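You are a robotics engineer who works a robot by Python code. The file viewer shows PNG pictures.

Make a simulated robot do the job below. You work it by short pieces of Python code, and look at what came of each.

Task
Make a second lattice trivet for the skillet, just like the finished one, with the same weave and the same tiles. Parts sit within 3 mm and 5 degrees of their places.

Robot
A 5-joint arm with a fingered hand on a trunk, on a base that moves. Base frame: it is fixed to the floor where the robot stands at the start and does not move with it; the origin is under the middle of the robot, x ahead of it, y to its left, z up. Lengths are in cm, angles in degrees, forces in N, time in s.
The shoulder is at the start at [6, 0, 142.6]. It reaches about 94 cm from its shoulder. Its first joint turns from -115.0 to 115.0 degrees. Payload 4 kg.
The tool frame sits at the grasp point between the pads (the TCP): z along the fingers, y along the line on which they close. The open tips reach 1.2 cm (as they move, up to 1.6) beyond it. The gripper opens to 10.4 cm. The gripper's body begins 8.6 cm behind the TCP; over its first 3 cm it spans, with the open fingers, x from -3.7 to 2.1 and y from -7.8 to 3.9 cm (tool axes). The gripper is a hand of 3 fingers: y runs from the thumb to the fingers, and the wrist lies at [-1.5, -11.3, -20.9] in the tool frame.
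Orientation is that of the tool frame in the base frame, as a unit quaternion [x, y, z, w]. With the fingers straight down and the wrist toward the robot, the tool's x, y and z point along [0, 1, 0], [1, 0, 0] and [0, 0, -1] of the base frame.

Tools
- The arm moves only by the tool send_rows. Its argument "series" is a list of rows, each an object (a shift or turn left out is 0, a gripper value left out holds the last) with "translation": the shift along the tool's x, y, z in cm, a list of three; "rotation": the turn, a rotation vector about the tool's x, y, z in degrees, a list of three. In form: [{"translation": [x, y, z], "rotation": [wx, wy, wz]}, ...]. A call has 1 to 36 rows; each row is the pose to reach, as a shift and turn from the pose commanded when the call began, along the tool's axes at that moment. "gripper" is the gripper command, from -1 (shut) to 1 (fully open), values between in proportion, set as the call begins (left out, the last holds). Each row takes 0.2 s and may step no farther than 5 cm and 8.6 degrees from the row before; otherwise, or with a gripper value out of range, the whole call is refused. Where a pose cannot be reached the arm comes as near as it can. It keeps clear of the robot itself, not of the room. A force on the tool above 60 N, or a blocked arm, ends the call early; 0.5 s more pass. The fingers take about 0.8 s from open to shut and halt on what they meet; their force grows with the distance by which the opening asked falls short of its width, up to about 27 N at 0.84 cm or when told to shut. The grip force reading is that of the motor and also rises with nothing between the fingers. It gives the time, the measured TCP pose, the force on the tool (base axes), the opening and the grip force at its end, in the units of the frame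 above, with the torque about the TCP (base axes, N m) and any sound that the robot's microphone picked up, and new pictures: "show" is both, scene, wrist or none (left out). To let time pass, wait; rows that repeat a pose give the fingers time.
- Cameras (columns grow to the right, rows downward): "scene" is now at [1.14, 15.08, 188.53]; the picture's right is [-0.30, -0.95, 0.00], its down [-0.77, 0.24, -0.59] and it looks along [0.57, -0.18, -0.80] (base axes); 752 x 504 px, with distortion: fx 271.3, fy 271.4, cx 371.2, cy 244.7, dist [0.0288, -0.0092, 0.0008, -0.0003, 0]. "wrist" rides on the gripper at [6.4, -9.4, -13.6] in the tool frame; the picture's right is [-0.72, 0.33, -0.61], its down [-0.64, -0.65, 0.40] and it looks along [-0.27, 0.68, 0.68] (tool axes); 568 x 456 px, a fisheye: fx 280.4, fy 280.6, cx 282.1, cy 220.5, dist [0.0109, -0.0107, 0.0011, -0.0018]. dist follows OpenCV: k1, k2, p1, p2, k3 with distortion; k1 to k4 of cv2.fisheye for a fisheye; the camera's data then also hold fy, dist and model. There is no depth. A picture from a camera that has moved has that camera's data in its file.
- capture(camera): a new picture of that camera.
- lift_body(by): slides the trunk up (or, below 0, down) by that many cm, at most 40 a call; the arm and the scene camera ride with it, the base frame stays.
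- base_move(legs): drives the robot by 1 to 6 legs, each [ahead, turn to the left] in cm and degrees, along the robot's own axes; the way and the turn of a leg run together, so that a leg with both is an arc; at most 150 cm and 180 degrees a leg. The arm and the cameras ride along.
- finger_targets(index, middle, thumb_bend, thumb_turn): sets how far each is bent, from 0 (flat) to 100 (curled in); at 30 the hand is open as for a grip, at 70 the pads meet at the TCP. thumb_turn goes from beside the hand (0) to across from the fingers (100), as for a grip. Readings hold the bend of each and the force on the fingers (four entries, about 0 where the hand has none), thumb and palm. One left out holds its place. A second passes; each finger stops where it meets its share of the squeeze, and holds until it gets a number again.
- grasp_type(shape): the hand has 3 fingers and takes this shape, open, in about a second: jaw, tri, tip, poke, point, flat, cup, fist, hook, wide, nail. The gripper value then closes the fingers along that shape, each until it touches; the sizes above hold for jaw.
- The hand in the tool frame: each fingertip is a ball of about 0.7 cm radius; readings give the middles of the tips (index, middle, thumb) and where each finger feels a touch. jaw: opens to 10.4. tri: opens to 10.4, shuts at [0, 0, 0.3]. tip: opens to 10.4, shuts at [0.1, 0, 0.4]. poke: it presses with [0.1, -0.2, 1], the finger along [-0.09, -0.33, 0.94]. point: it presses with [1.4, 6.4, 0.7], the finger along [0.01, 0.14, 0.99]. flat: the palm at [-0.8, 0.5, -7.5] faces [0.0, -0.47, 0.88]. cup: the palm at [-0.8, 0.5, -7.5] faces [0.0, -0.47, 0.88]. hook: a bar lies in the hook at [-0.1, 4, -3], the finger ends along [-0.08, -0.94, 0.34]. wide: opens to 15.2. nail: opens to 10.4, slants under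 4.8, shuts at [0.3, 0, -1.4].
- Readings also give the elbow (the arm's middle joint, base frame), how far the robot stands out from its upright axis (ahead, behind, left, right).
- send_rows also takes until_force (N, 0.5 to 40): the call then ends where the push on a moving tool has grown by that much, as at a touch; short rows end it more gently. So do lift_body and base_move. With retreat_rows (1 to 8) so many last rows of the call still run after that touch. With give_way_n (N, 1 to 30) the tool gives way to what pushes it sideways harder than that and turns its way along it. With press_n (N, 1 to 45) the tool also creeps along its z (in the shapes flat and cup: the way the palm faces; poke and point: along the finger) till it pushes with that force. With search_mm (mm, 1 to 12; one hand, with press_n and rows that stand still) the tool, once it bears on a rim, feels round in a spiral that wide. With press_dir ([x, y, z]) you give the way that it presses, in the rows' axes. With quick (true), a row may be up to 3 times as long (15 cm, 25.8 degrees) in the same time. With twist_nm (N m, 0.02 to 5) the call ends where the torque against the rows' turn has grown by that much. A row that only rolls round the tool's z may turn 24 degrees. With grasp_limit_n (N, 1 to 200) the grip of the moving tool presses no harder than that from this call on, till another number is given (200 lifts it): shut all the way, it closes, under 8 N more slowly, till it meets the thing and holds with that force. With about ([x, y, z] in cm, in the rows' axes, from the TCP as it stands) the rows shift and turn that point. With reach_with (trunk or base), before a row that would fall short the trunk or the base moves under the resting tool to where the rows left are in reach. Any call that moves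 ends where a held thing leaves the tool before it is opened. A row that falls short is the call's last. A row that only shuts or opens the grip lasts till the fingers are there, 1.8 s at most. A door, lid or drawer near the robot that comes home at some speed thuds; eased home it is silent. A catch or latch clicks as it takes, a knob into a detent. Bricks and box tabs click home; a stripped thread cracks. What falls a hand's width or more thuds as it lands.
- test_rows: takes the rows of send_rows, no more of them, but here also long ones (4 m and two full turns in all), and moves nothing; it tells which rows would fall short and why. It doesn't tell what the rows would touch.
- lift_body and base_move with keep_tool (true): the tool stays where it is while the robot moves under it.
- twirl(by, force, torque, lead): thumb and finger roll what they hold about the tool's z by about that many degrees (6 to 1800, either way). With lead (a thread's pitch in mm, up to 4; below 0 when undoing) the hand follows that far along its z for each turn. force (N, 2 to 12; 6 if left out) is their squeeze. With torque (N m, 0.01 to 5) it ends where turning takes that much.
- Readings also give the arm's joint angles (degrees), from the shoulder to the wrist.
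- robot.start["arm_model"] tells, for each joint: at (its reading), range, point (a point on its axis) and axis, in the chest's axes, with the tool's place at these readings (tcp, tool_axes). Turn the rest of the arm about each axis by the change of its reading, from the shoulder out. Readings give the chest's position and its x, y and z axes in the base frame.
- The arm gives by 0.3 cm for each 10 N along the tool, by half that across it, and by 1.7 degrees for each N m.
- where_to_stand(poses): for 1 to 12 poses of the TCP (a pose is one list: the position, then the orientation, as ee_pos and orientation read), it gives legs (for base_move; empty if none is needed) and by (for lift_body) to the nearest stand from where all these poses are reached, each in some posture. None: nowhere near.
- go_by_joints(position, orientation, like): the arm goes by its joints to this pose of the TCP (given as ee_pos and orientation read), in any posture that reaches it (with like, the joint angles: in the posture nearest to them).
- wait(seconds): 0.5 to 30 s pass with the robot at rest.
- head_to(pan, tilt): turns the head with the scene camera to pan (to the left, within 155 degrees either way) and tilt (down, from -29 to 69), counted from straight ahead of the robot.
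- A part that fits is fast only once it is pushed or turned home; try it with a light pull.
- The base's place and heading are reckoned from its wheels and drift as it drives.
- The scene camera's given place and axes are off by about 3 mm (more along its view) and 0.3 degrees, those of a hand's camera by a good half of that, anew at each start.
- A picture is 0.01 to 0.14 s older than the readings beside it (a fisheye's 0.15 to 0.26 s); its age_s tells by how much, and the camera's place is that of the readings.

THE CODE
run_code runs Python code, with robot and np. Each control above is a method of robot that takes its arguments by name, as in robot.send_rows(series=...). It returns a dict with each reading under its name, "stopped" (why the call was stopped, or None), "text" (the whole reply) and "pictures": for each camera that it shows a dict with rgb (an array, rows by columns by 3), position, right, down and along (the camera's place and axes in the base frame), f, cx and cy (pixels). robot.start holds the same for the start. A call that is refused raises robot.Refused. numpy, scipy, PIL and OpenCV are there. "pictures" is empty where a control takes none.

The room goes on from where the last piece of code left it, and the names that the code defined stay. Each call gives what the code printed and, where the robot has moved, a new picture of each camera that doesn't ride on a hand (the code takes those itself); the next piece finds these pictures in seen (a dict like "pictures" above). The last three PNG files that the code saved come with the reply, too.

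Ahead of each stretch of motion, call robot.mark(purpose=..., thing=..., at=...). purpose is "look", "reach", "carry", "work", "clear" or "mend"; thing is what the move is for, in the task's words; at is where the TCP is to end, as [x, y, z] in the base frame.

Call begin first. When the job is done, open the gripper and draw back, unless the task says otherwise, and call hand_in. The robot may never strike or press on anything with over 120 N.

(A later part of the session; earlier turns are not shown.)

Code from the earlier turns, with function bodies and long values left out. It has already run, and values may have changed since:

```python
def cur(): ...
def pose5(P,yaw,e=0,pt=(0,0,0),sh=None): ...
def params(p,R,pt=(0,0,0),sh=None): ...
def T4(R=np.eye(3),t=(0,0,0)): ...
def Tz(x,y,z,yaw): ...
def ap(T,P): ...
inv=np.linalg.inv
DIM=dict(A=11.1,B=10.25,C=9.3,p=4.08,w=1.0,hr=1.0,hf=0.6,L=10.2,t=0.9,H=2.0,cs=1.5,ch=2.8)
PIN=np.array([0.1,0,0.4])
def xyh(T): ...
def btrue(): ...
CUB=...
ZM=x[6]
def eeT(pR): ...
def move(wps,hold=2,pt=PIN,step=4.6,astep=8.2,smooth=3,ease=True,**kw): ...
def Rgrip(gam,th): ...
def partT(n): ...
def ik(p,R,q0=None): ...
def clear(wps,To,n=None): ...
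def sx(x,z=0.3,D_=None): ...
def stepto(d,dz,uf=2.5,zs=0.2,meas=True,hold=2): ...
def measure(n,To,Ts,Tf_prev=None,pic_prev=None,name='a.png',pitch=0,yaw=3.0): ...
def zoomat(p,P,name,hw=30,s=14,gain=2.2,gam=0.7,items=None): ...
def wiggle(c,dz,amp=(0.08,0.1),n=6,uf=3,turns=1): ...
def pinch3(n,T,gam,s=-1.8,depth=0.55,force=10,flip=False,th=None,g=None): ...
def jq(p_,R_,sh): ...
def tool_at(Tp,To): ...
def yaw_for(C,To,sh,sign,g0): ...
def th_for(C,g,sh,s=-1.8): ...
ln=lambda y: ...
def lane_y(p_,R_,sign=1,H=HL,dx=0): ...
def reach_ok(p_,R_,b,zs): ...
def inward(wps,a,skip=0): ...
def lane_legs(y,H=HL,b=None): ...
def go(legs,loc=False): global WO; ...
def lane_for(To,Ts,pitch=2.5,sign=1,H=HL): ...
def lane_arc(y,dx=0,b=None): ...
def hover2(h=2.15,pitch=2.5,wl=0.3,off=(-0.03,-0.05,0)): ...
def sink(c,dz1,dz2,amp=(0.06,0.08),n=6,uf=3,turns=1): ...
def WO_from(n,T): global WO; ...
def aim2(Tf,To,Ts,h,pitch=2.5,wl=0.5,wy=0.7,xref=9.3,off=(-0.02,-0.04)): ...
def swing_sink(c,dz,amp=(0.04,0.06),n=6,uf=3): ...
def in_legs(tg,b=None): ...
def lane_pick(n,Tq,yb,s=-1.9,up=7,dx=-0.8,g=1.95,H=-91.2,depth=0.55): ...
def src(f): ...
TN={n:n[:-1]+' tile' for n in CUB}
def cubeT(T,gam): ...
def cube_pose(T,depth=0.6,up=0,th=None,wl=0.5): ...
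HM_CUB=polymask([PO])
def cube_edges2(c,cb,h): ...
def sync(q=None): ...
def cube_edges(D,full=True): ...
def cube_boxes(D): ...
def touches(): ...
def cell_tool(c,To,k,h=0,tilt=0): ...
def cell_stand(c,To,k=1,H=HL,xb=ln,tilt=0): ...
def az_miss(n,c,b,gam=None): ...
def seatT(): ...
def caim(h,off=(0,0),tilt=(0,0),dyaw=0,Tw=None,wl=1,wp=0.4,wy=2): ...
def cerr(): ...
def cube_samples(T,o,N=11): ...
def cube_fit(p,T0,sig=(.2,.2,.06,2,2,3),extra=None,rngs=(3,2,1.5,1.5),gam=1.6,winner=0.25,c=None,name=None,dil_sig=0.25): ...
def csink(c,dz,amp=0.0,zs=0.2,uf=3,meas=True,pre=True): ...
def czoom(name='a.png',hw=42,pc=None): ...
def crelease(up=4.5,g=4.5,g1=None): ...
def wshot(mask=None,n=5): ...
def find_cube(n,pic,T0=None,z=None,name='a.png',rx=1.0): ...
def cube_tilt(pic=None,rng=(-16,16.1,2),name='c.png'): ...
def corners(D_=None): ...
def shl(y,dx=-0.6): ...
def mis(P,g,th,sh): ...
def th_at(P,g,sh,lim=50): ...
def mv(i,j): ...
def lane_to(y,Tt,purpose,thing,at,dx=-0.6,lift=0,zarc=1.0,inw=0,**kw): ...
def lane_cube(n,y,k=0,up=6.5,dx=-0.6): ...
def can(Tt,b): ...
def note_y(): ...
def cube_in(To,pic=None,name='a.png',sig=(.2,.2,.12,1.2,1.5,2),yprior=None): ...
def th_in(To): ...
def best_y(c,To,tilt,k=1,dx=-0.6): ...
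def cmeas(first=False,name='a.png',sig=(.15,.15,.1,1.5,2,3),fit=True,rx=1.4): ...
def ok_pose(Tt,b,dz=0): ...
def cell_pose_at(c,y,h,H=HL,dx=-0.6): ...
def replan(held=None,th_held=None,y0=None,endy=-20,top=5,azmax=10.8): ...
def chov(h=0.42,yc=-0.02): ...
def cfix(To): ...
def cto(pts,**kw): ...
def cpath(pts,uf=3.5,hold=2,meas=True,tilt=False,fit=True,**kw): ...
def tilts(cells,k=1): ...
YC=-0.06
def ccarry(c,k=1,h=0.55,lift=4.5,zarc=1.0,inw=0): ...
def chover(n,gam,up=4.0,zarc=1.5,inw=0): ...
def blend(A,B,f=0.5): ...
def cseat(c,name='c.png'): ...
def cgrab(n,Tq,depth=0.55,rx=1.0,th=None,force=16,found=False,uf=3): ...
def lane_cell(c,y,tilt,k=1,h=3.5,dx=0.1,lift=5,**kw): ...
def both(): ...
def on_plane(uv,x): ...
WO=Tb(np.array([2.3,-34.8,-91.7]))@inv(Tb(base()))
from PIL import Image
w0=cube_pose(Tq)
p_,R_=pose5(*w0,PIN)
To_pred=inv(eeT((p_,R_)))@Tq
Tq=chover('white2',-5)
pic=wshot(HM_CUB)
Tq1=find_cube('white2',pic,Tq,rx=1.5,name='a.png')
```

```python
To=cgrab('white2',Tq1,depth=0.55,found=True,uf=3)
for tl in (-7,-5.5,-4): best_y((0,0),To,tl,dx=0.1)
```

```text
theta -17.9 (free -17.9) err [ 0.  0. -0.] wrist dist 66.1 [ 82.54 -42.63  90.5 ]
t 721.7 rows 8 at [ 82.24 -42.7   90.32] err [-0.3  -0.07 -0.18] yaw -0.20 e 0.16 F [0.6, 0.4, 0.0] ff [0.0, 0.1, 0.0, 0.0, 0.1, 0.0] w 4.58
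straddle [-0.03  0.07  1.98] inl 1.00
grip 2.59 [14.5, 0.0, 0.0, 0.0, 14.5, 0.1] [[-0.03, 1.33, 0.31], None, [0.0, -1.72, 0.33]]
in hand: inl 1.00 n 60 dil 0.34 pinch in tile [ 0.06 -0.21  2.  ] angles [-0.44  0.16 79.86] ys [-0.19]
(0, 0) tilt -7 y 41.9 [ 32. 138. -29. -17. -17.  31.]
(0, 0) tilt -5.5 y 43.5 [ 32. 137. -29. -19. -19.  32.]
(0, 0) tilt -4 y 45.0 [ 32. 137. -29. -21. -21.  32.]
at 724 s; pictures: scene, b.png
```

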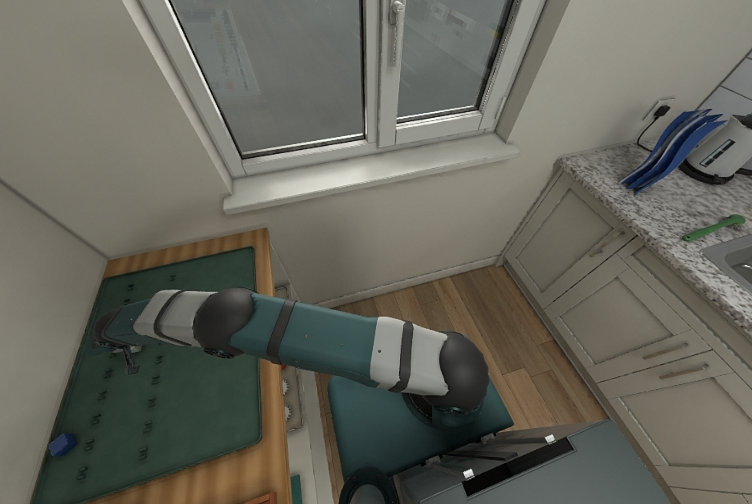

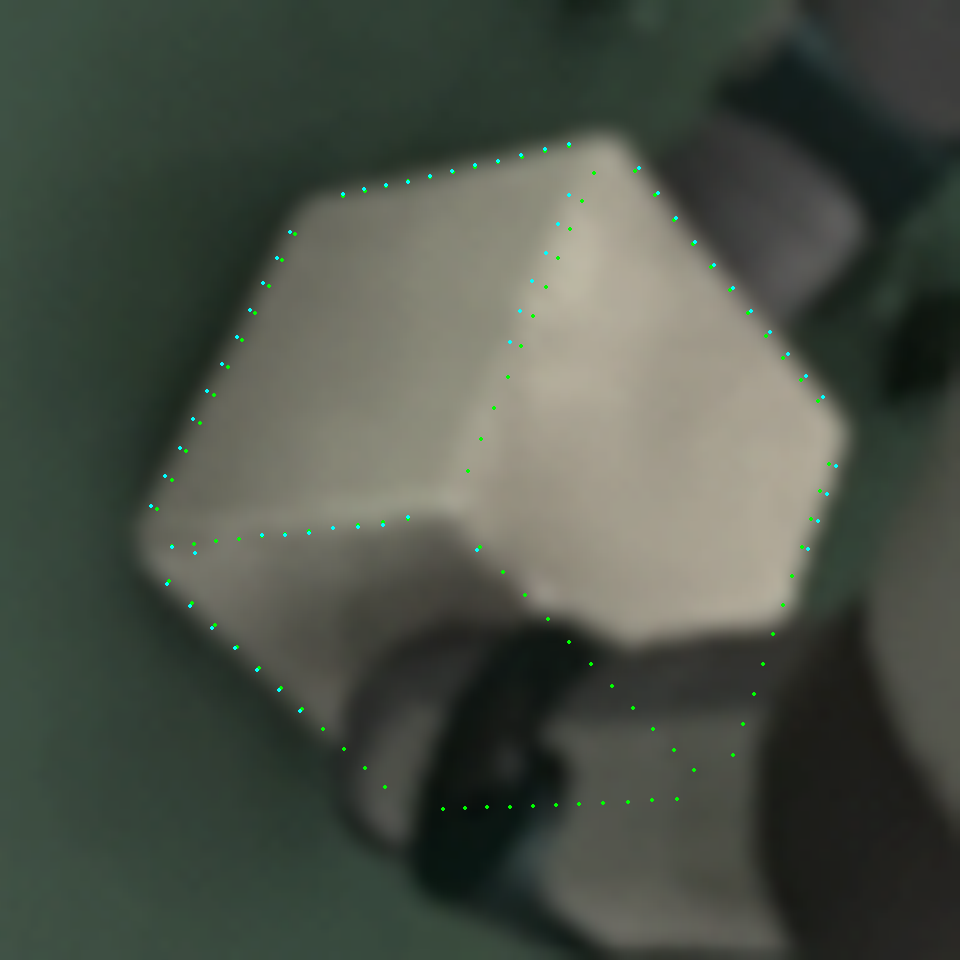

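```python
lane_cell((0,0),43.5,-5.5)
corners()
```

```text
arc [-36.37   2.18] [  4.35  43.5  -89.11]
t 726.6 rows 12 at [ 56.07 -19.09  96.89] err [-0.06 -0.08  0.28] yaw 0.17 e 0.04 F [0.0, -0.6, -0.4] ff [14.3, 0.1, 0.1, 0.0, 14.3, 0.1] w 2.58
legs [[-36.4, 2.2]] stopped None plan [  4.35  43.5  -89.11] odo [  3.65  43.01 -88.39]
loc score 0.45 inl 0.74 base true [  3.34  42.94 -87.96]
in hand: inl 0.98 n 62 dil 0.41 pinch in tile [ 0.05 -0.22  1.99] angles [-0.17 -5.13 83.36] ys [-0.19 -0.2 ]
frame: score 0.70 inl 0.79 n 733 odo [64.81 12.   89.17] [ 0.17  0.11 -7.05]
tile vs cell: bottom x 0.03 y -0.01 above slats 3.67 | tilt x -0.3 y -5.0 yaw 0.4
base true [  3.81  43.04 -88.15] frame z 89.17
bottom corners [[1.55, 1.53, 3.8], [1.57, -1.53, 3.81], [-1.48, -1.55, 3.55], [-1.5, 1.51, 3.54]] pinch [-0.09 -0.22  7.62]
at 729 s; pictures: scene, a.png
```

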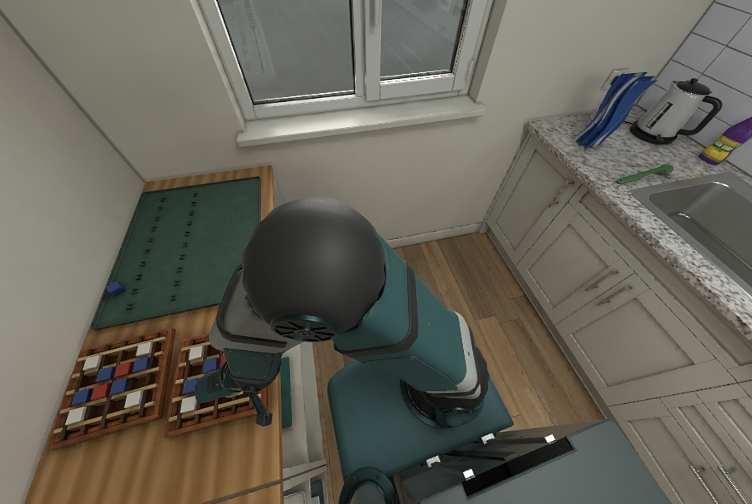

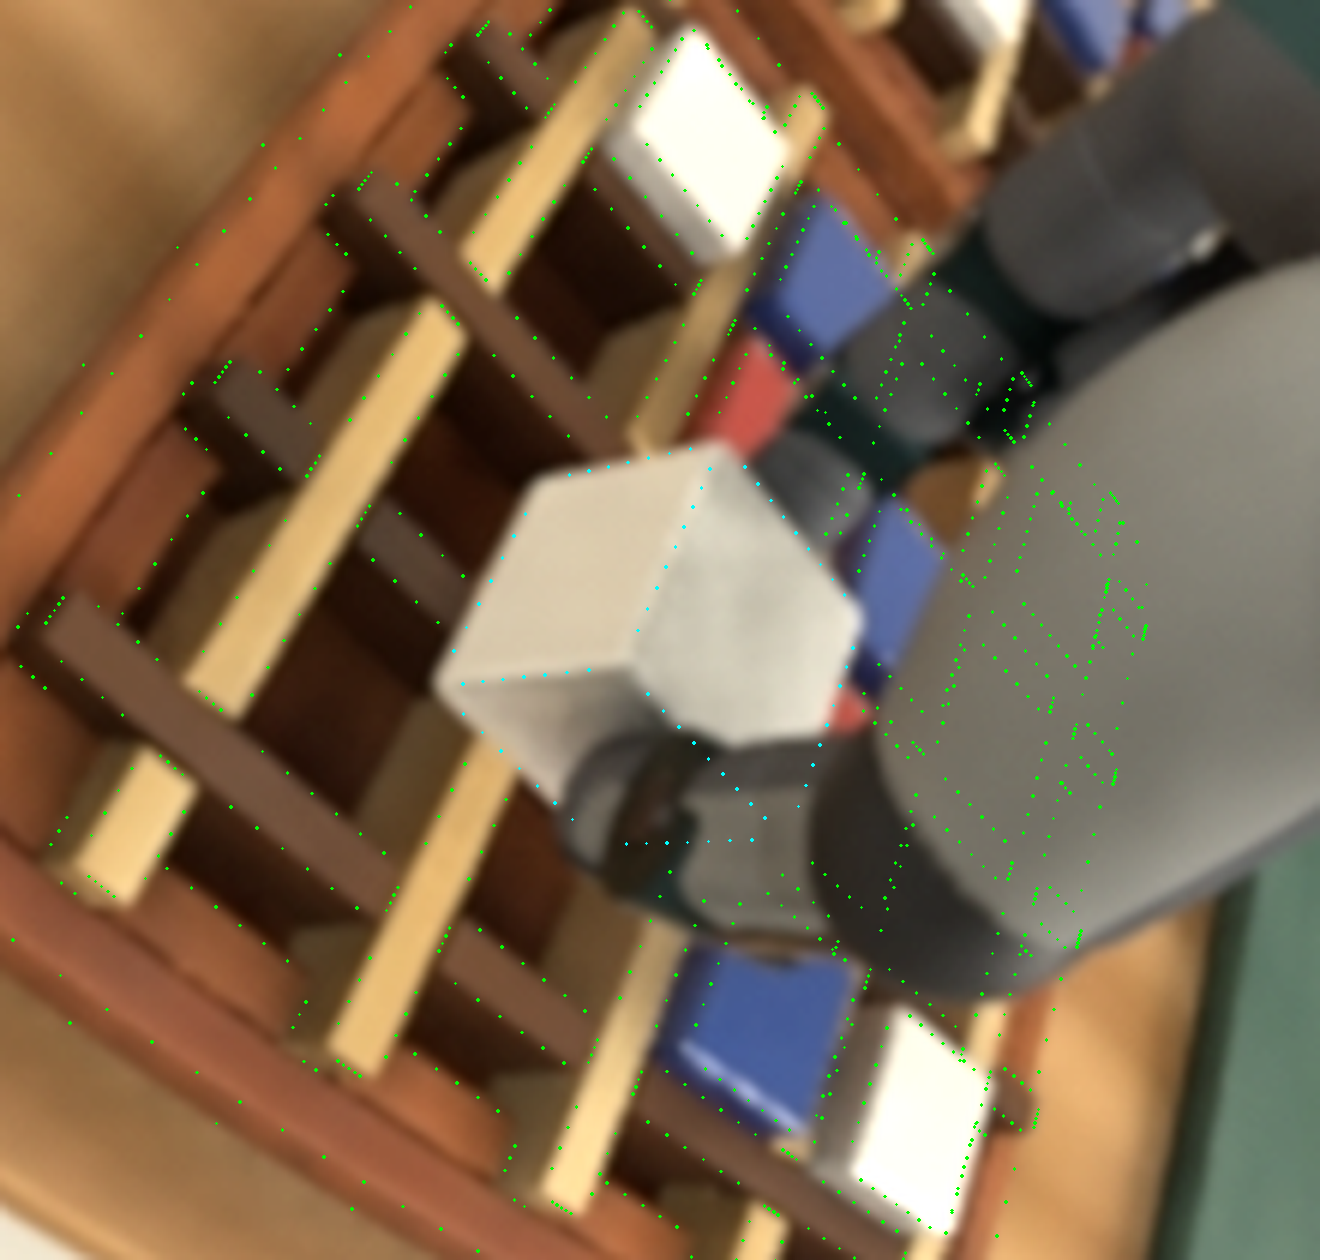

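```python
chov(h=0.55,yc=YC); both()
```

```text
aim: tilt x -0.0 y -5.5 yaw 0.0, wrist dist 32.2
t 731.1 rows 6 at [59.75 18.81 93.78] err [-0.11  0.18  0.09] yaw -0.18 e -0.02 F [0.9, -0.4, -0.5] ff [14.3, 0.0, 0.0, 0.0, 14.4, 0.0] w 2.58
in hand: inl 1.00 n 60 dil 0.42 pinch in tile [ 0.04 -0.21  1.99] angles [-0.15 -5.4  83.05] ys [-0.19 -0.2  -0.17]
frame: score 0.67 inl 0.77 n 676 odo [64.71 12.19 89.24] [ 0.15 -0.02 -7.08]
tile vs cell: bottom x 0.08 y -0.16 above slats 0.50 | tilt x -0.1 y -5.2 yaw 0.1
bottom corners [[1.6, 1.38, 0.63], [1.61, -1.68, 0.64], [-1.44, -1.69, 0.36], [-1.44, 1.37, 0.35]] pinch [-0.05 -0.37  4.45]
by To0 [ 0.09 -0.13  0.49] [ 0.47 -5.84  0.51]
by To1 [ 0.09 -0.15  0.5 ] [ 0.09 -5.6  -0.13]
in hand: inl 1.00 n 61 dil 0.42 pinch in tile [ 0.04 -0.21  2.  ] angles [-0.23 -5.3  83.06] ys [-0.19 -0.2  -0.17]
at 731 s; pictures: scene, a.png, c.png, b.png
```

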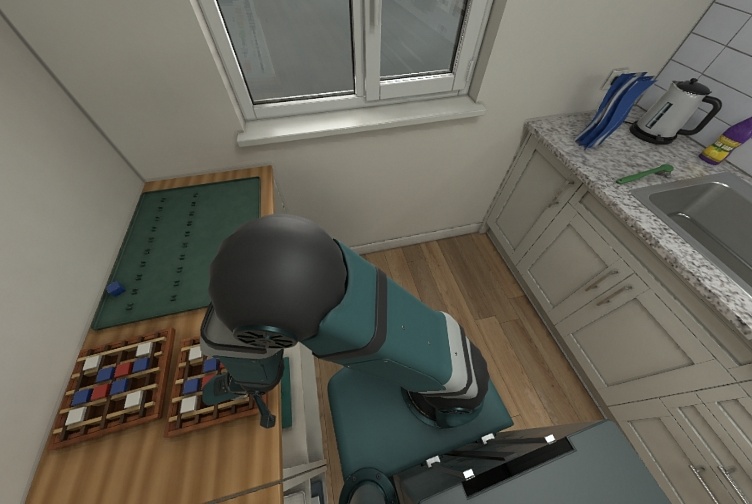

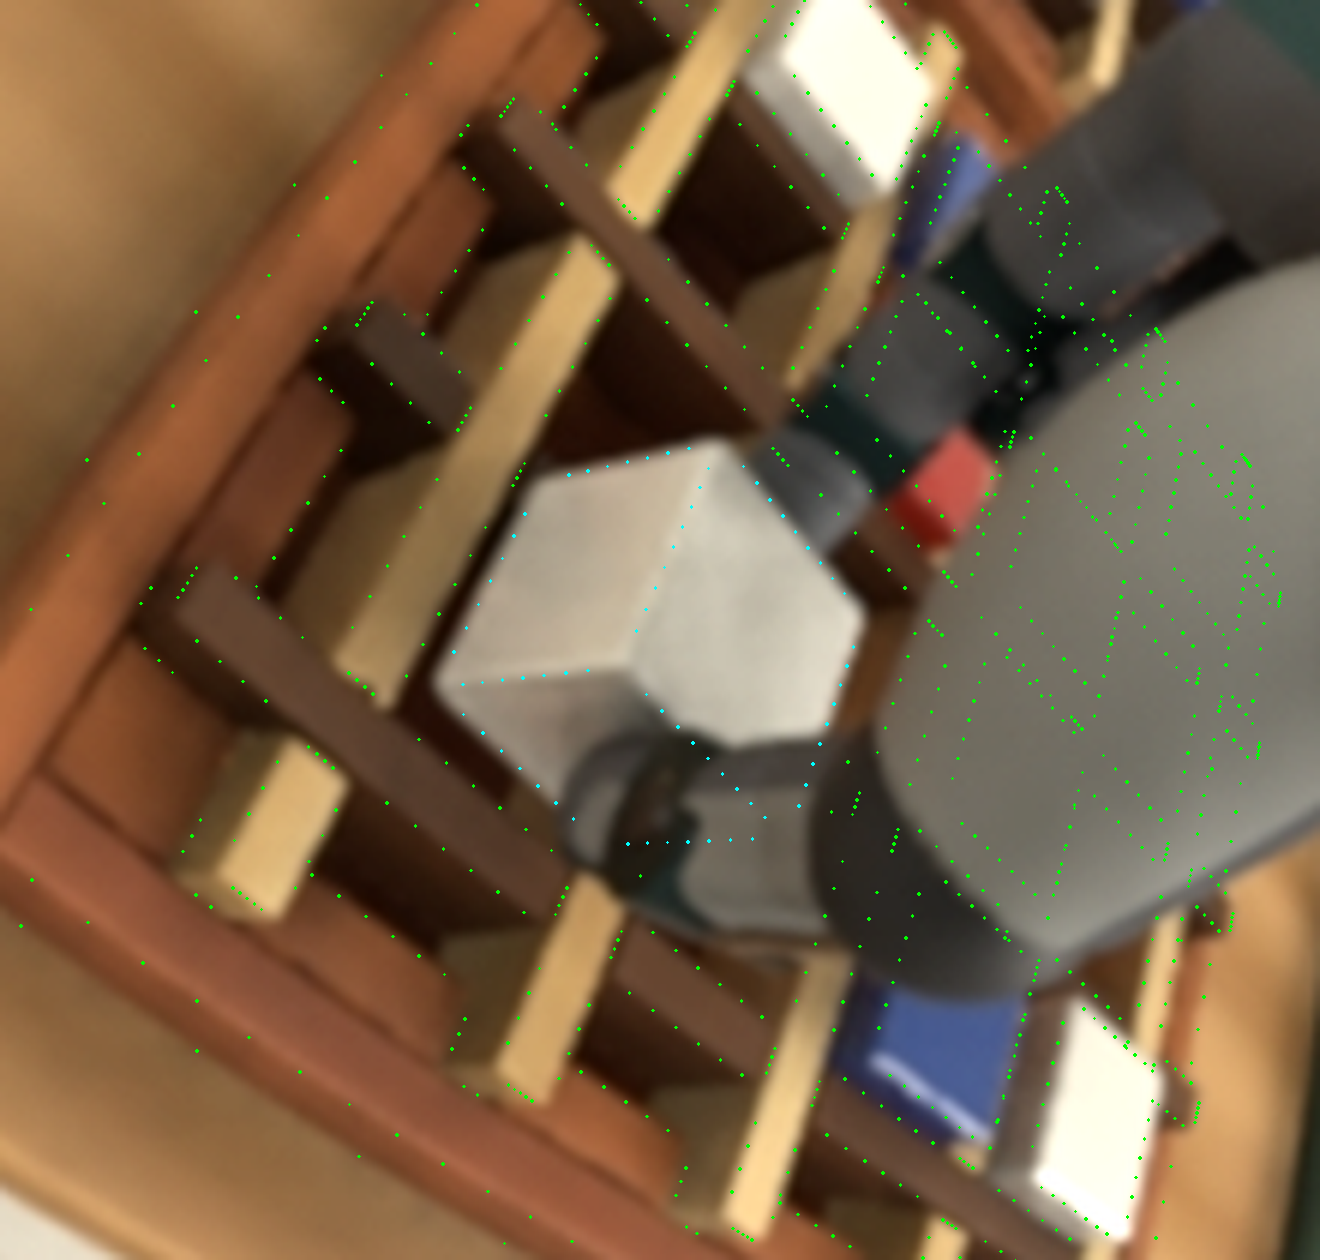

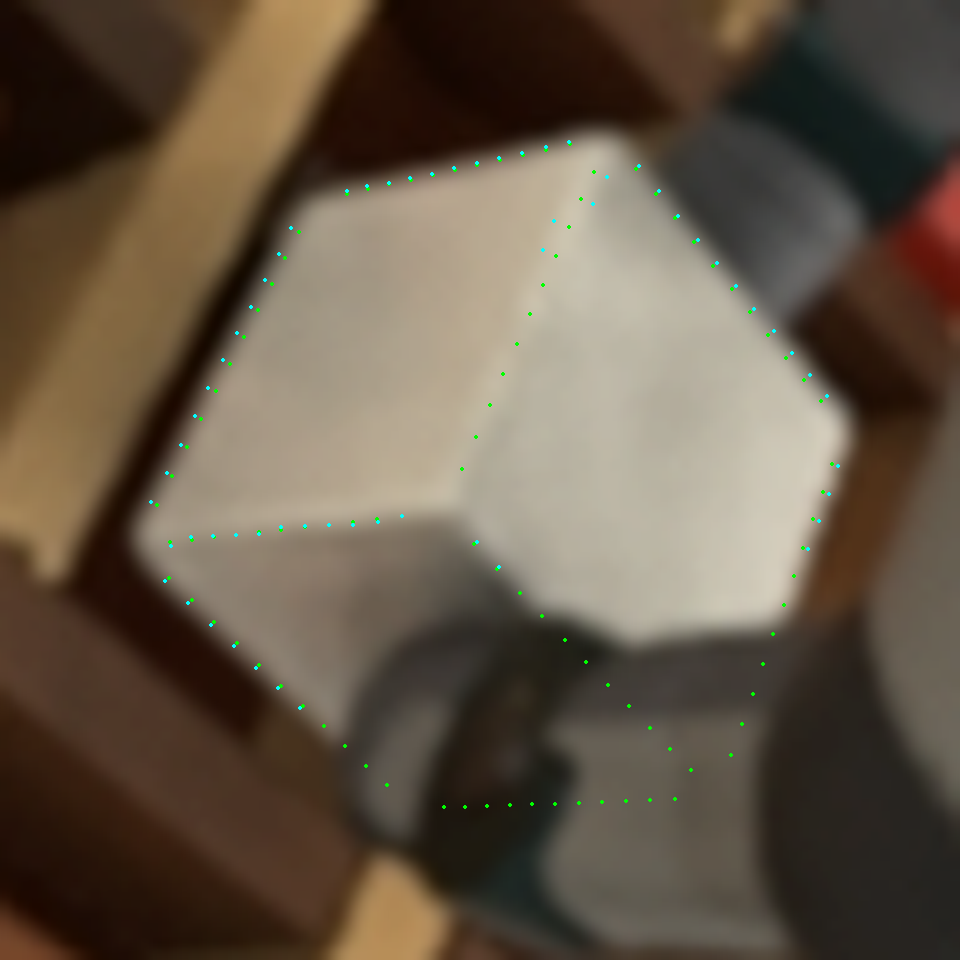

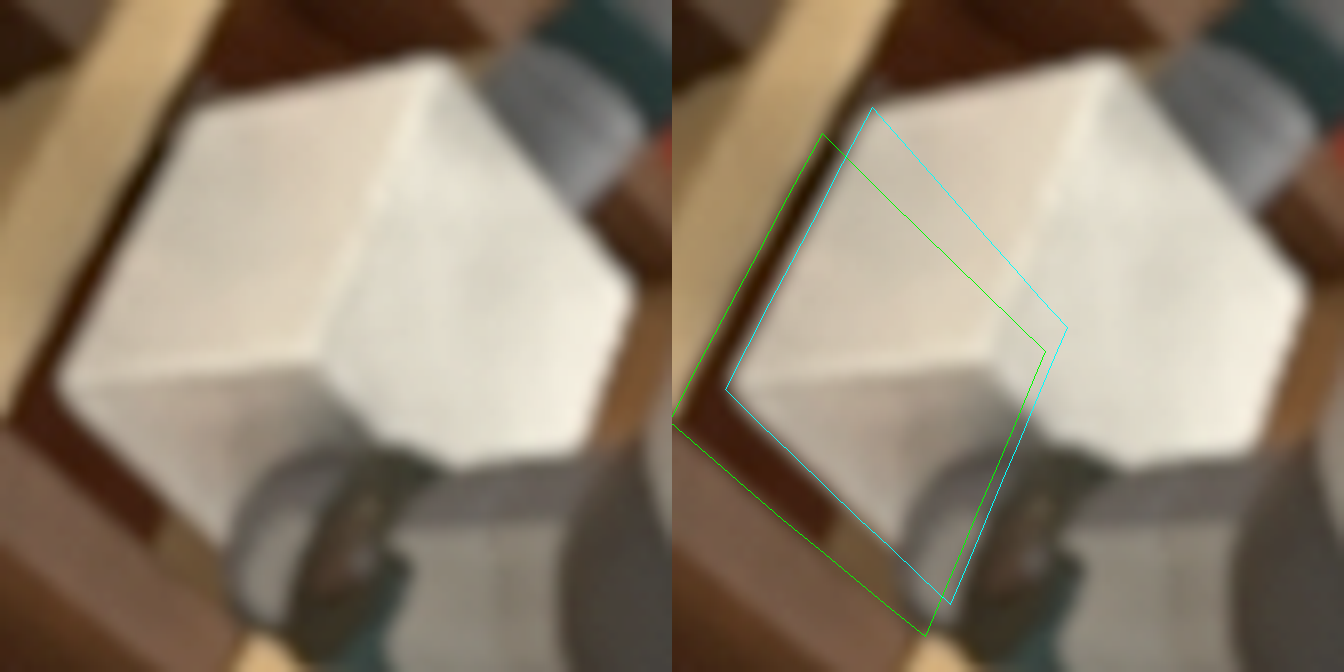

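```python
cto([(0.09,-0.07,0.32),(0.08,-0.06,0.15),(0,-0.06,0),(-0.06,-0.06,-0.14),(-0.05,-0.07,-0.32),(-0.01,-0.07,-0.55),(0.03,-0.07,-0.75)],fit=False,uf=3); czoom()
```

```text
t 733.3 moved [ 0.03 -0.17 -1.27] z 92.44 F [0.3, -0.1, -0.53] ff [14.4, 0.1, 0.0, 0.0, 14.4, 0.0] w 2.58
frame: score 0.66 inl 0.78 n 617 odo [64.82 12.17 89.27] [ 0.29  0.25 -7.05]
tile vs cell: bottom x 0.06 y -0.04 above slats -0.75 | tilt x -0.3 y -5.2 yaw 0.1
moved in cell axes [-0.03  0.12 -1.24] asked [-0.05  0.09 -1.25]
bottom corners [[1.58, 1.49, -0.62], [1.58, -1.57, -0.6], [-1.47, -1.58, -0.88], [-1.47, 1.48, -0.89]] pinch [-0.08 -0.25  3.2 ]
at 733 s; pictures: scene, a.png
```

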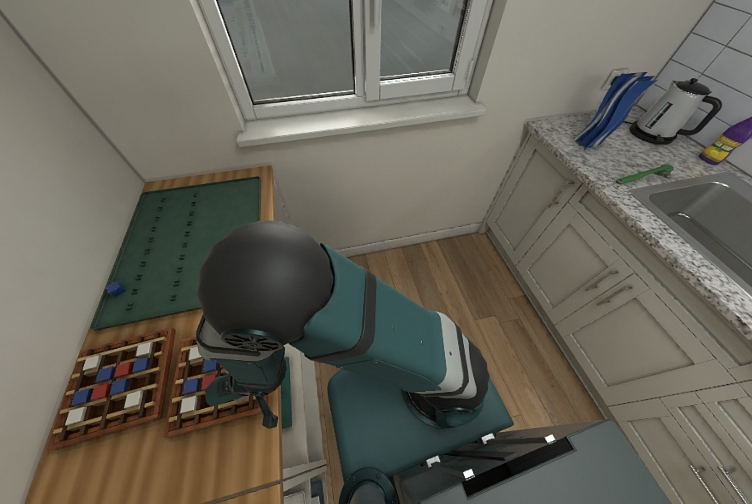

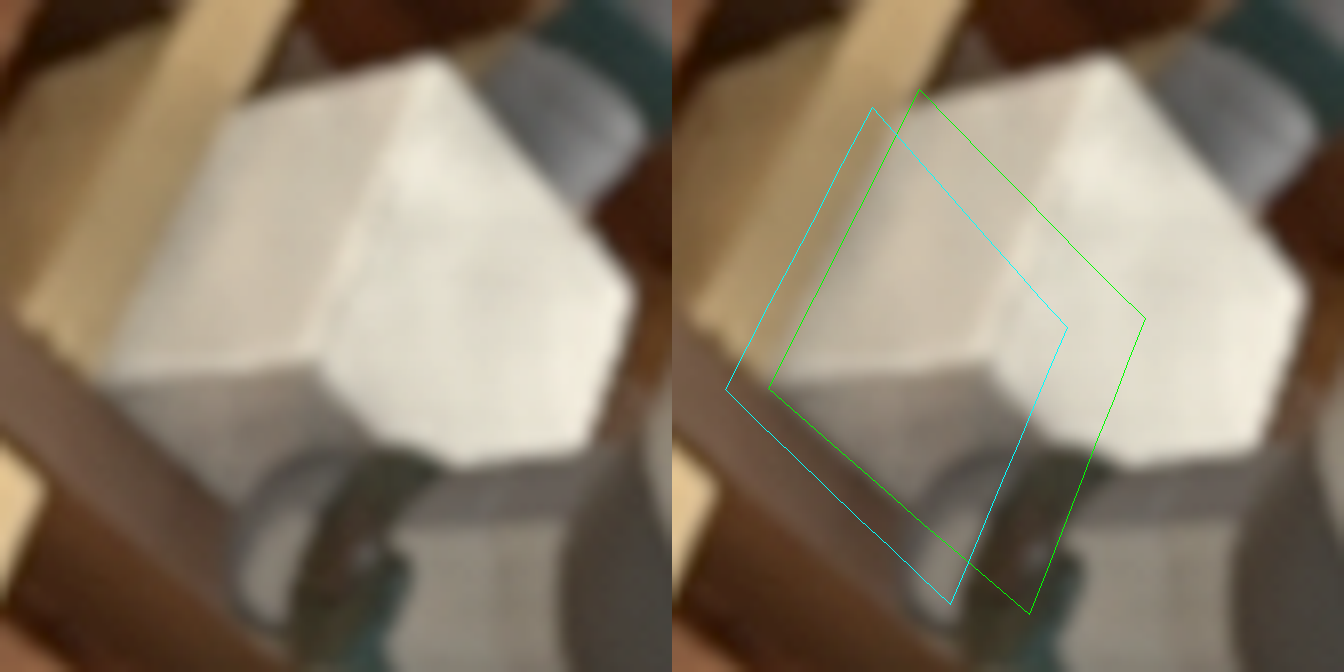

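```python
pic=crelease()
```

```text
base true [  3.81  42.86 -88.15] frame z 89.27
t 734.5 None w 4.5 gf 0.0 ff [0.0, 0.0, 0.0, 0.1, 0.0, 0.0] tips [[0.0, 3.01, 0.38], [-0.99, -0.43, -4.81], [0.02, -3.14, 0.26]] F [0.08, -0.07, -0.1]
t 735.6 rows 4 at [59.66 18.78 96.95] err [-0.18  0.03 -0.08] yaw -0.07 e 0.07 F [-0.4, 0.3, 0.1] ff [0.1, 0.0, 0.1, 0.0, 0.0, 0.0] w 4.53
frame: score 0.71 inl 0.79 n 807 odo [64.7  12.15 89.55] [ 0.31  0.34 -7.04]
base true [  3.93  42.9  -88.16] frame z 89.55
tile (2, 1) offset [-0.01 -0.01 -0.04] angles [-0.29 -0.45  0.14] score 0.84 inl 0.89 n 19
tile (3, 0) offset [-0.01 -0.    0.07] angles [-0.1  -0.66  0.25] score 0.94 inl 0.93 n 28
tile (3, 1) offset [0.   0.   0.13] angles [-0.12 -0.14  0.15] score 0.81 inl 0.92 n 13
tile (0, 2) offset [-0.01 -0.   -0.05] angles [-0.05 -0.2   0.18] score 0.79 inl 0.92 n 12
tile (0, 3) offset [-0.02 -0.01  0.13] angles [-0.07 -0.4   0.2 ] score 0.87 inl 1.00 n 22
tile (0, 0) offset [-0.02 -0.    0.11] angles [-0.2  -0.61  0.29] score 0.95 inl 0.96 n 28
at 736 s; pictures: scene, c.png
```

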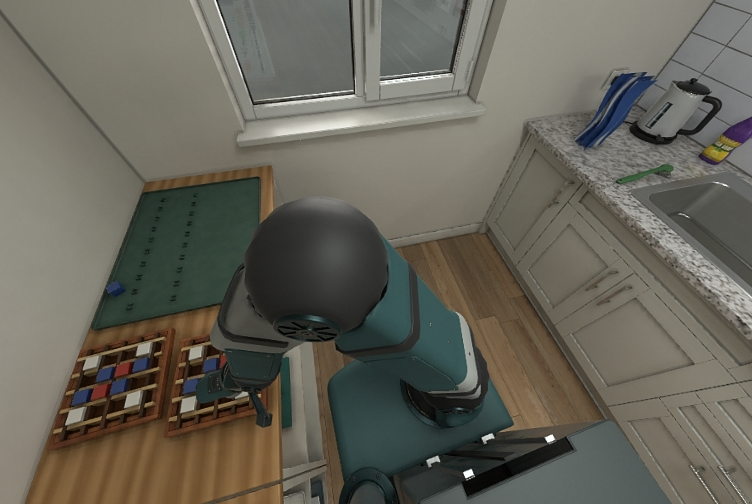

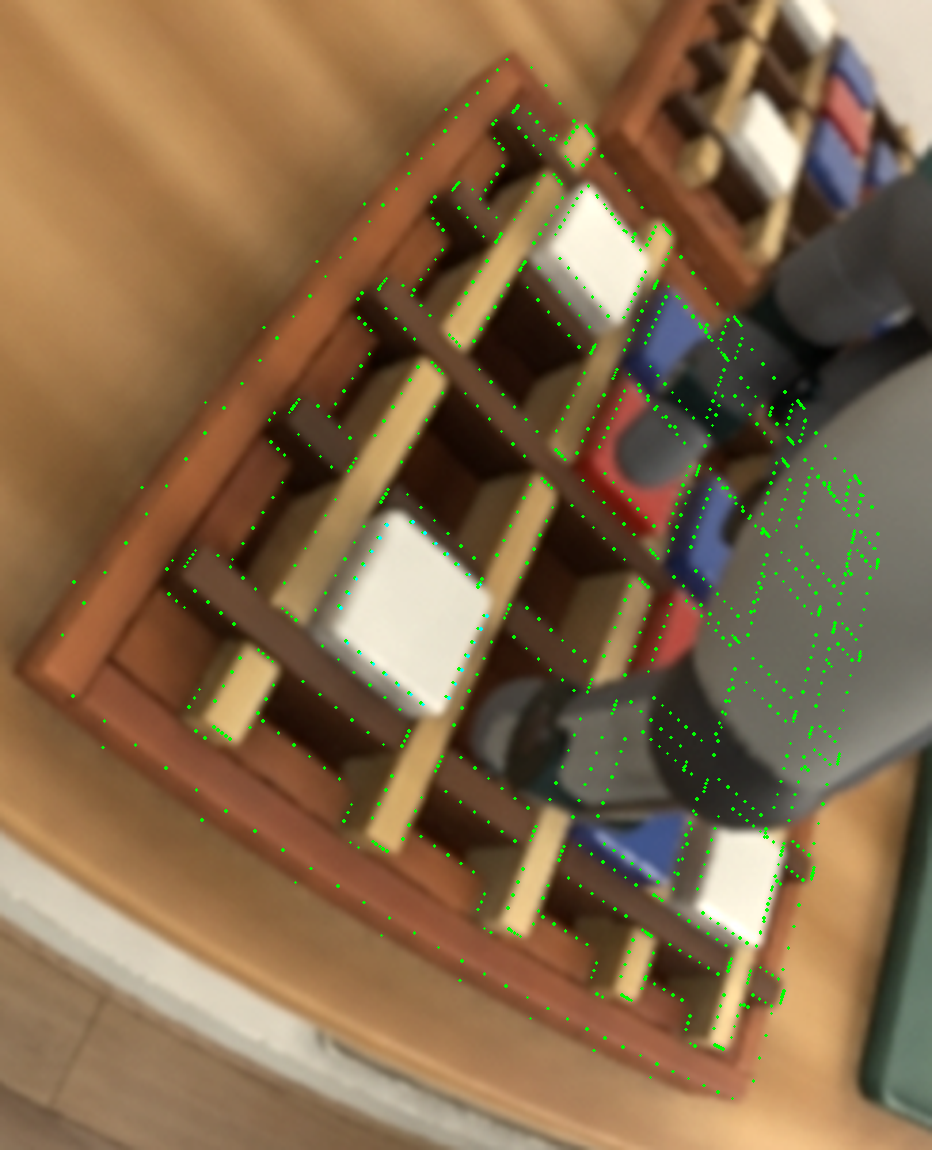

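```python
v=CUB['blue2']; Tb2=Tz(v[0],v[1],ZM,v[2])
def pick_at(y,gam,dx=0.2,up=0,back=0,depth=0.5):
    T=cubeT(Tb2,gam); g=xyh(T)[2]-90; P=T[:3,3]+[0,0,DIM['ch']-depth]; sh=shl(y,dx); r=th_at(P,g,sh)
    return T,g,P,r
for gam in (31,-59):
  for y in (-35,-25,-15,-5,0,5,10,15,20):
    T,g,P,r=pick_at(y,gam); 
    if r is None: print(gam,y,None); continue
    R_=Rgrip(g,r[0]); p_=P-R_@PIN; To_=inv(T4(R_,p_))@T
    print(gam,y,np.round(r,1), end=' | ')
    try: best_y((1,1),To_,-5,dx=0.1)
    except Exception as e: print(e)
```

```text
31 -35 [-10.2  73.6  16.2] | (1, 1) tilt -5 y 33.6 [ 35. 132. -24. -12.  -8.  34.]
31 -25 [-16.   70.5  10. ] | (1, 1) tilt -5 y 39.8 [ 36. 130. -24. -18. -17.  35.]
31 -15 [-22.8  68.1   3.5] | (1, 1) tilt -5 y 47.1 [ 38. 127. -25. -25. -26.  37.]
31 -5 [-31.1  66.6  -3. ] | (1, 1) tilt -5 y 55.6 [ 40. 122. -27. -33. -37.  40.]
31 0 [-36.1  66.1  -6.3] | (1, 1) tilt -5 y 60.4 [ 42. 118. -29. -37. -43.  41.]
31 5 [-41.9  65.8  -9.5] | (1, 1) tilt -5 y 65.7 [ 45. 113. -31. -40. -49.  44.]
31 10 None
31 15 None
31 20 None
-59 -35 None
-59 -25 None
-59 -15 None
-59 -5 None
-59 0 None
-59 5 None
-59 10 None
-59 15 [ 42.   67.3 -20.4] | (1, 1) tilt -5 y -17.9 [ 46. 109. -37.  39.  61.  44.]
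-59 20 [ 37.1  69.6 -23.5] | (1, 1) tilt -5 y -14.1 [ 44. 113. -34.  36.  57.  43.]
at 736 s; pictures: none, as the robot has not moved
```

```python
T,g,P,r=pick_at(-3,31); print(r); R_=Rgrip(g,r[0]); sh=shl(-3,0.2); u=np.r_[(P-sh)[:2],0]; u/=np.linalg.norm(u)
Pp=P+[0,0,6.5]-7*u; r2=th_at(Pp,g,sh); print(r2)
# same yaw and pitch relative to the arm's plane, only nearer
Tt=T4(R_,Pp-R_@PIN)
lane_to(-3,Tt,'reach',TN['blue2'],P,dx=0.2)
Tq=cubeT(partT('blue2'),31+xyh(inv(WO))[2])
pic=wshot(HM_CUB); Tq1=find_cube('blue2',pic,Tq,rx=2.0,name='a.png')
Image.fromarray(pic['rgb'].astype(np.uint8)).resize((1136,912)).save('b.png')
print(cube_pose(Tq1,depth=0.45))
```

```text
(-33.029109281298645, np.float64(66.33469014489638), np.float64(-4.355574434039018))
(-32.891857396592215, np.float64(58.57737106806578), np.float64(-4.2642493114703575))
arc [45.93 -5.98] [  3.01  -3.   -94.14]
t 738.4 rows 12 at [93.58 29.99 96.89] err [ 0.11 -0.21 -0.12] yaw -0.05 e 0.01 F [-0.9, -0.4, -0.3] ff [0.1, 0.0, 0.0, 0.0, 0.0, 0.1] w 4.53
legs [[45.9, -6.0]] stopped None plan [  3.01  -3.   -94.14] odo [  2.75  -4.53 -94.76]
code25:8: RuntimeWarning: Mean of empty slice.
  return -(map_coordinates(g[...,0],c,order=1)*np.cos(a)+map_coordinates(g[...,1],c,order=1)*np.sin(a)).reshape(len(Ts),-1).mean(1)
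numpy/_core/_methods.py:136: RuntimeWarning: invalid value encountered in divide
  ret = um.true_divide(
loc score nan inl 0.64 base true [  2.91  -3.61 -94.64]
blue2 score 0.66 inl 0.92 n 66 [ 94.22 -25.2   88.21] [ -0.08   0.03 115.49] moved [ 0.02 -0.49 -0.15]
  on the mat: [ 94.02 -25.12  88.38] yaw 116.0 inl 0.98 n 92 true [ 84.08 -16.32 120.86]
theta -31.4 (free -31.4) err [ 0. -0. -0.] wrist dist 67.0 [ 94.02 -25.12  90.58]
(array([ 94.02, -25.12,  90.58]), np.float64(34.25947970399358), np.float64(49.809045700481676))
at 741 s; pictures: scene, a.png, b.png
```

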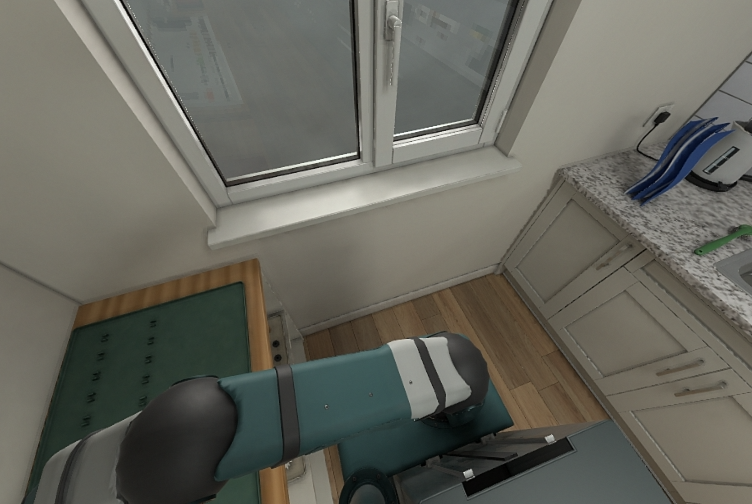

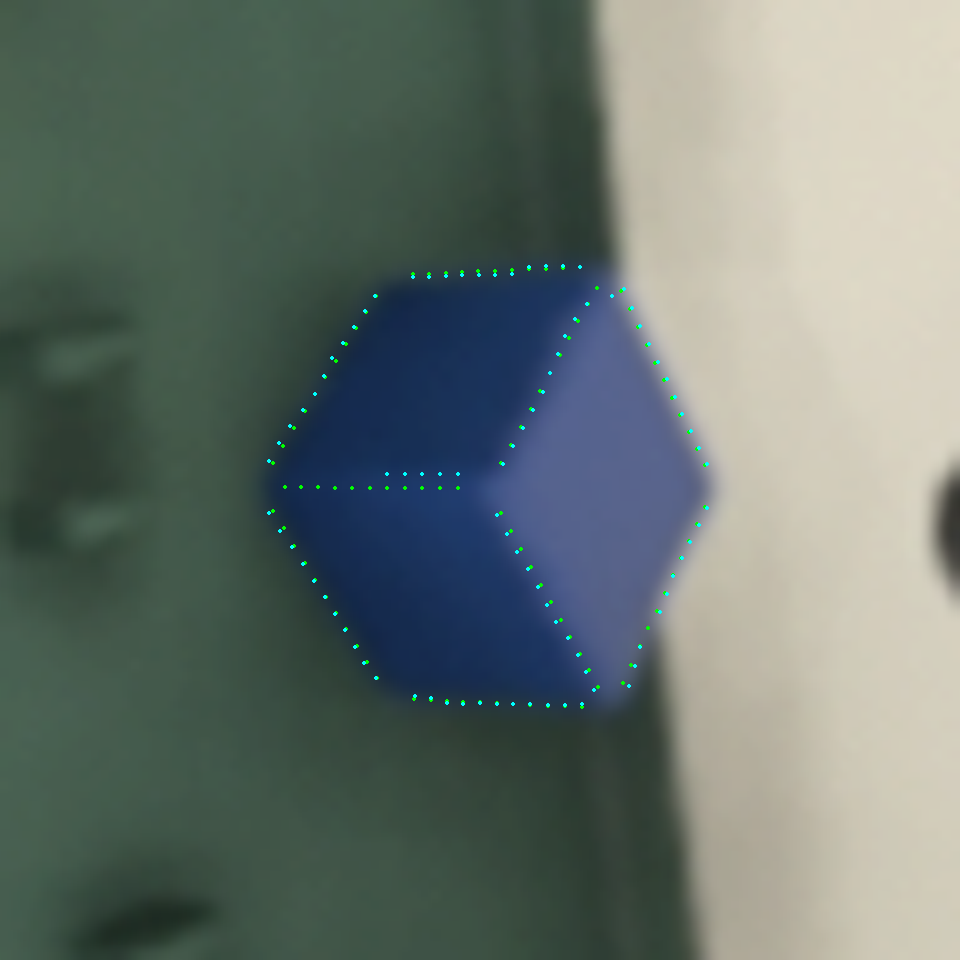

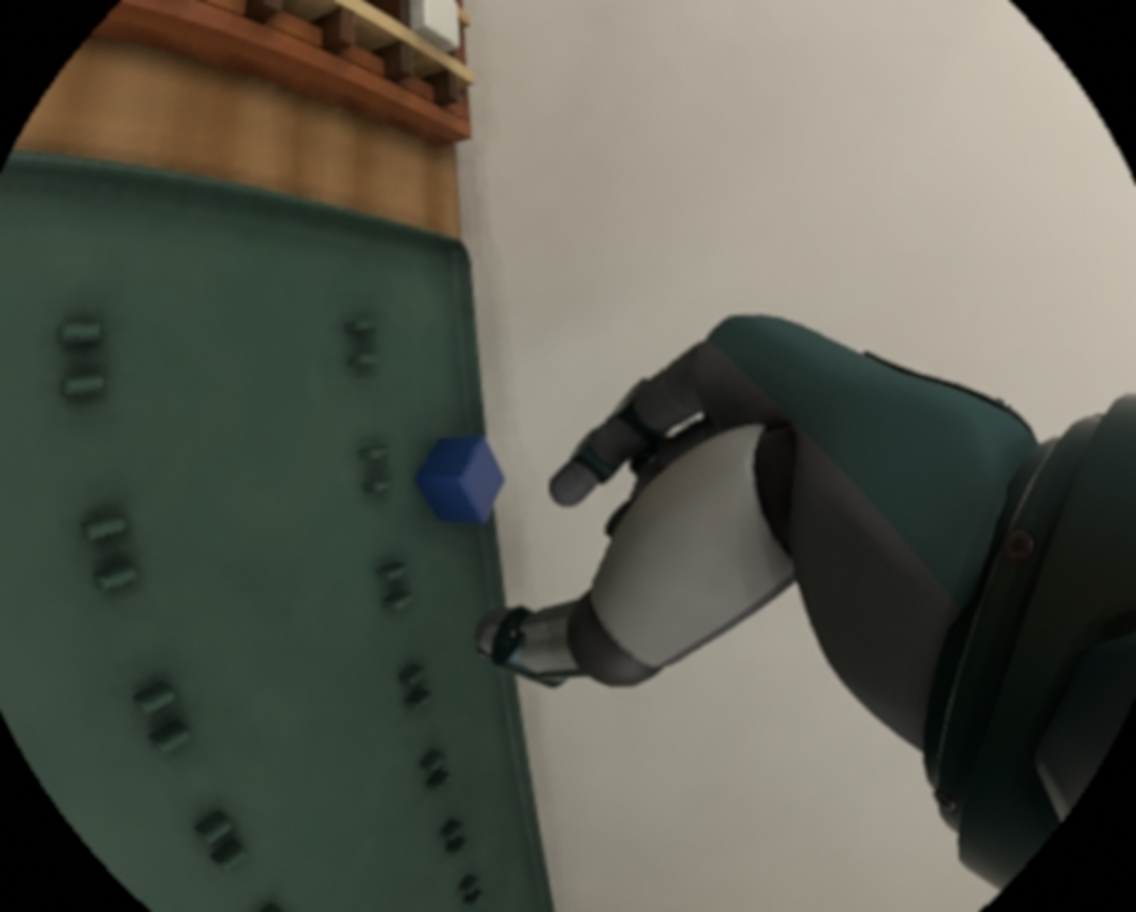

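```python
w0=cube_pose(Tq1,depth=0.5); Tw_=WO@eeT(pose5(*w0,PIN))
pts=np.array([[x,y,z] for x in (-3.7,2.1) for y in (-7.8,3.9) for z in (-8.6,-11.6)]+[[0,3.7,0.4],[0.8,4.3,-3],[-0.8,4.3,-3],[1,4.5,-6],[-2.5,4.2,-7],[6.4,-9.4,-13.6]])
q=np.array([ap(Tw_,p) for p in pts]); cl=89.6+0.036*q[:,1]-q[:,0]; print(np.round(cl,1), np.round(q[:,2],1))
if cl.min()>1.0:
    w=cube_pose(Tq1,up=3.0,depth=0.5)
    robot.mark(purpose='reach',thing=TN['blue2'],at=list(w0[0]))
    r=move([w],hold=1,step=1.5,until_force=4,smooth=1); print(r['stopped'])
    pic=wshot(HM_CUB); Tq2=find_cube('blue2',pic,Tq1,rx=0.8,name='a.png')
    Image.fromarray(pic['rgb'].astype(np.uint8)).resize((1136,912)).save('b.png')
```

```text
theta -31.4 (free -31.4) err [ 0. -0. -0.] wrist dist 67.0 [ 94.02 -25.12  90.53]
[12.8 13.8  2.8  3.8 15.3 16.2  5.3  6.2  1.7  2.6  2.   3.5  2.6 20. ] [ 99.7 102.3 100.4 103.   96.7  99.3  97.4  99.9  90.8  93.3  94.1  95.8  98.4  98.6]
theta -31.4 (free -31.4) err [ 0. -0. -0.] wrist dist 66.6 [ 94.02 -25.12  90.53]
t 745.9 rows 9 at [ 93.98 -25.16  93.64] err [-0.04 -0.04  0.1 ] yaw 0.01 e 0.20 F [0.7, -0.5, 0.4] ff [0.0, 0.0, 0.1, 0.0, 0.0, 0.0] w 4.53
None
blue2 score 0.60 inl 0.87 n 63 [ 93.98 -25.42  88.28] [ -0.08   0.13 116.61] moved [-0.25  0.17 -0.1 ]
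  on the mat: [ 93.9  -25.36  88.38] yaw 116.2 inl 0.91 n 89 true [ 83.97 -16.58 121.1 ]
at 746 s; pictures: scene, a.png, b.png
```

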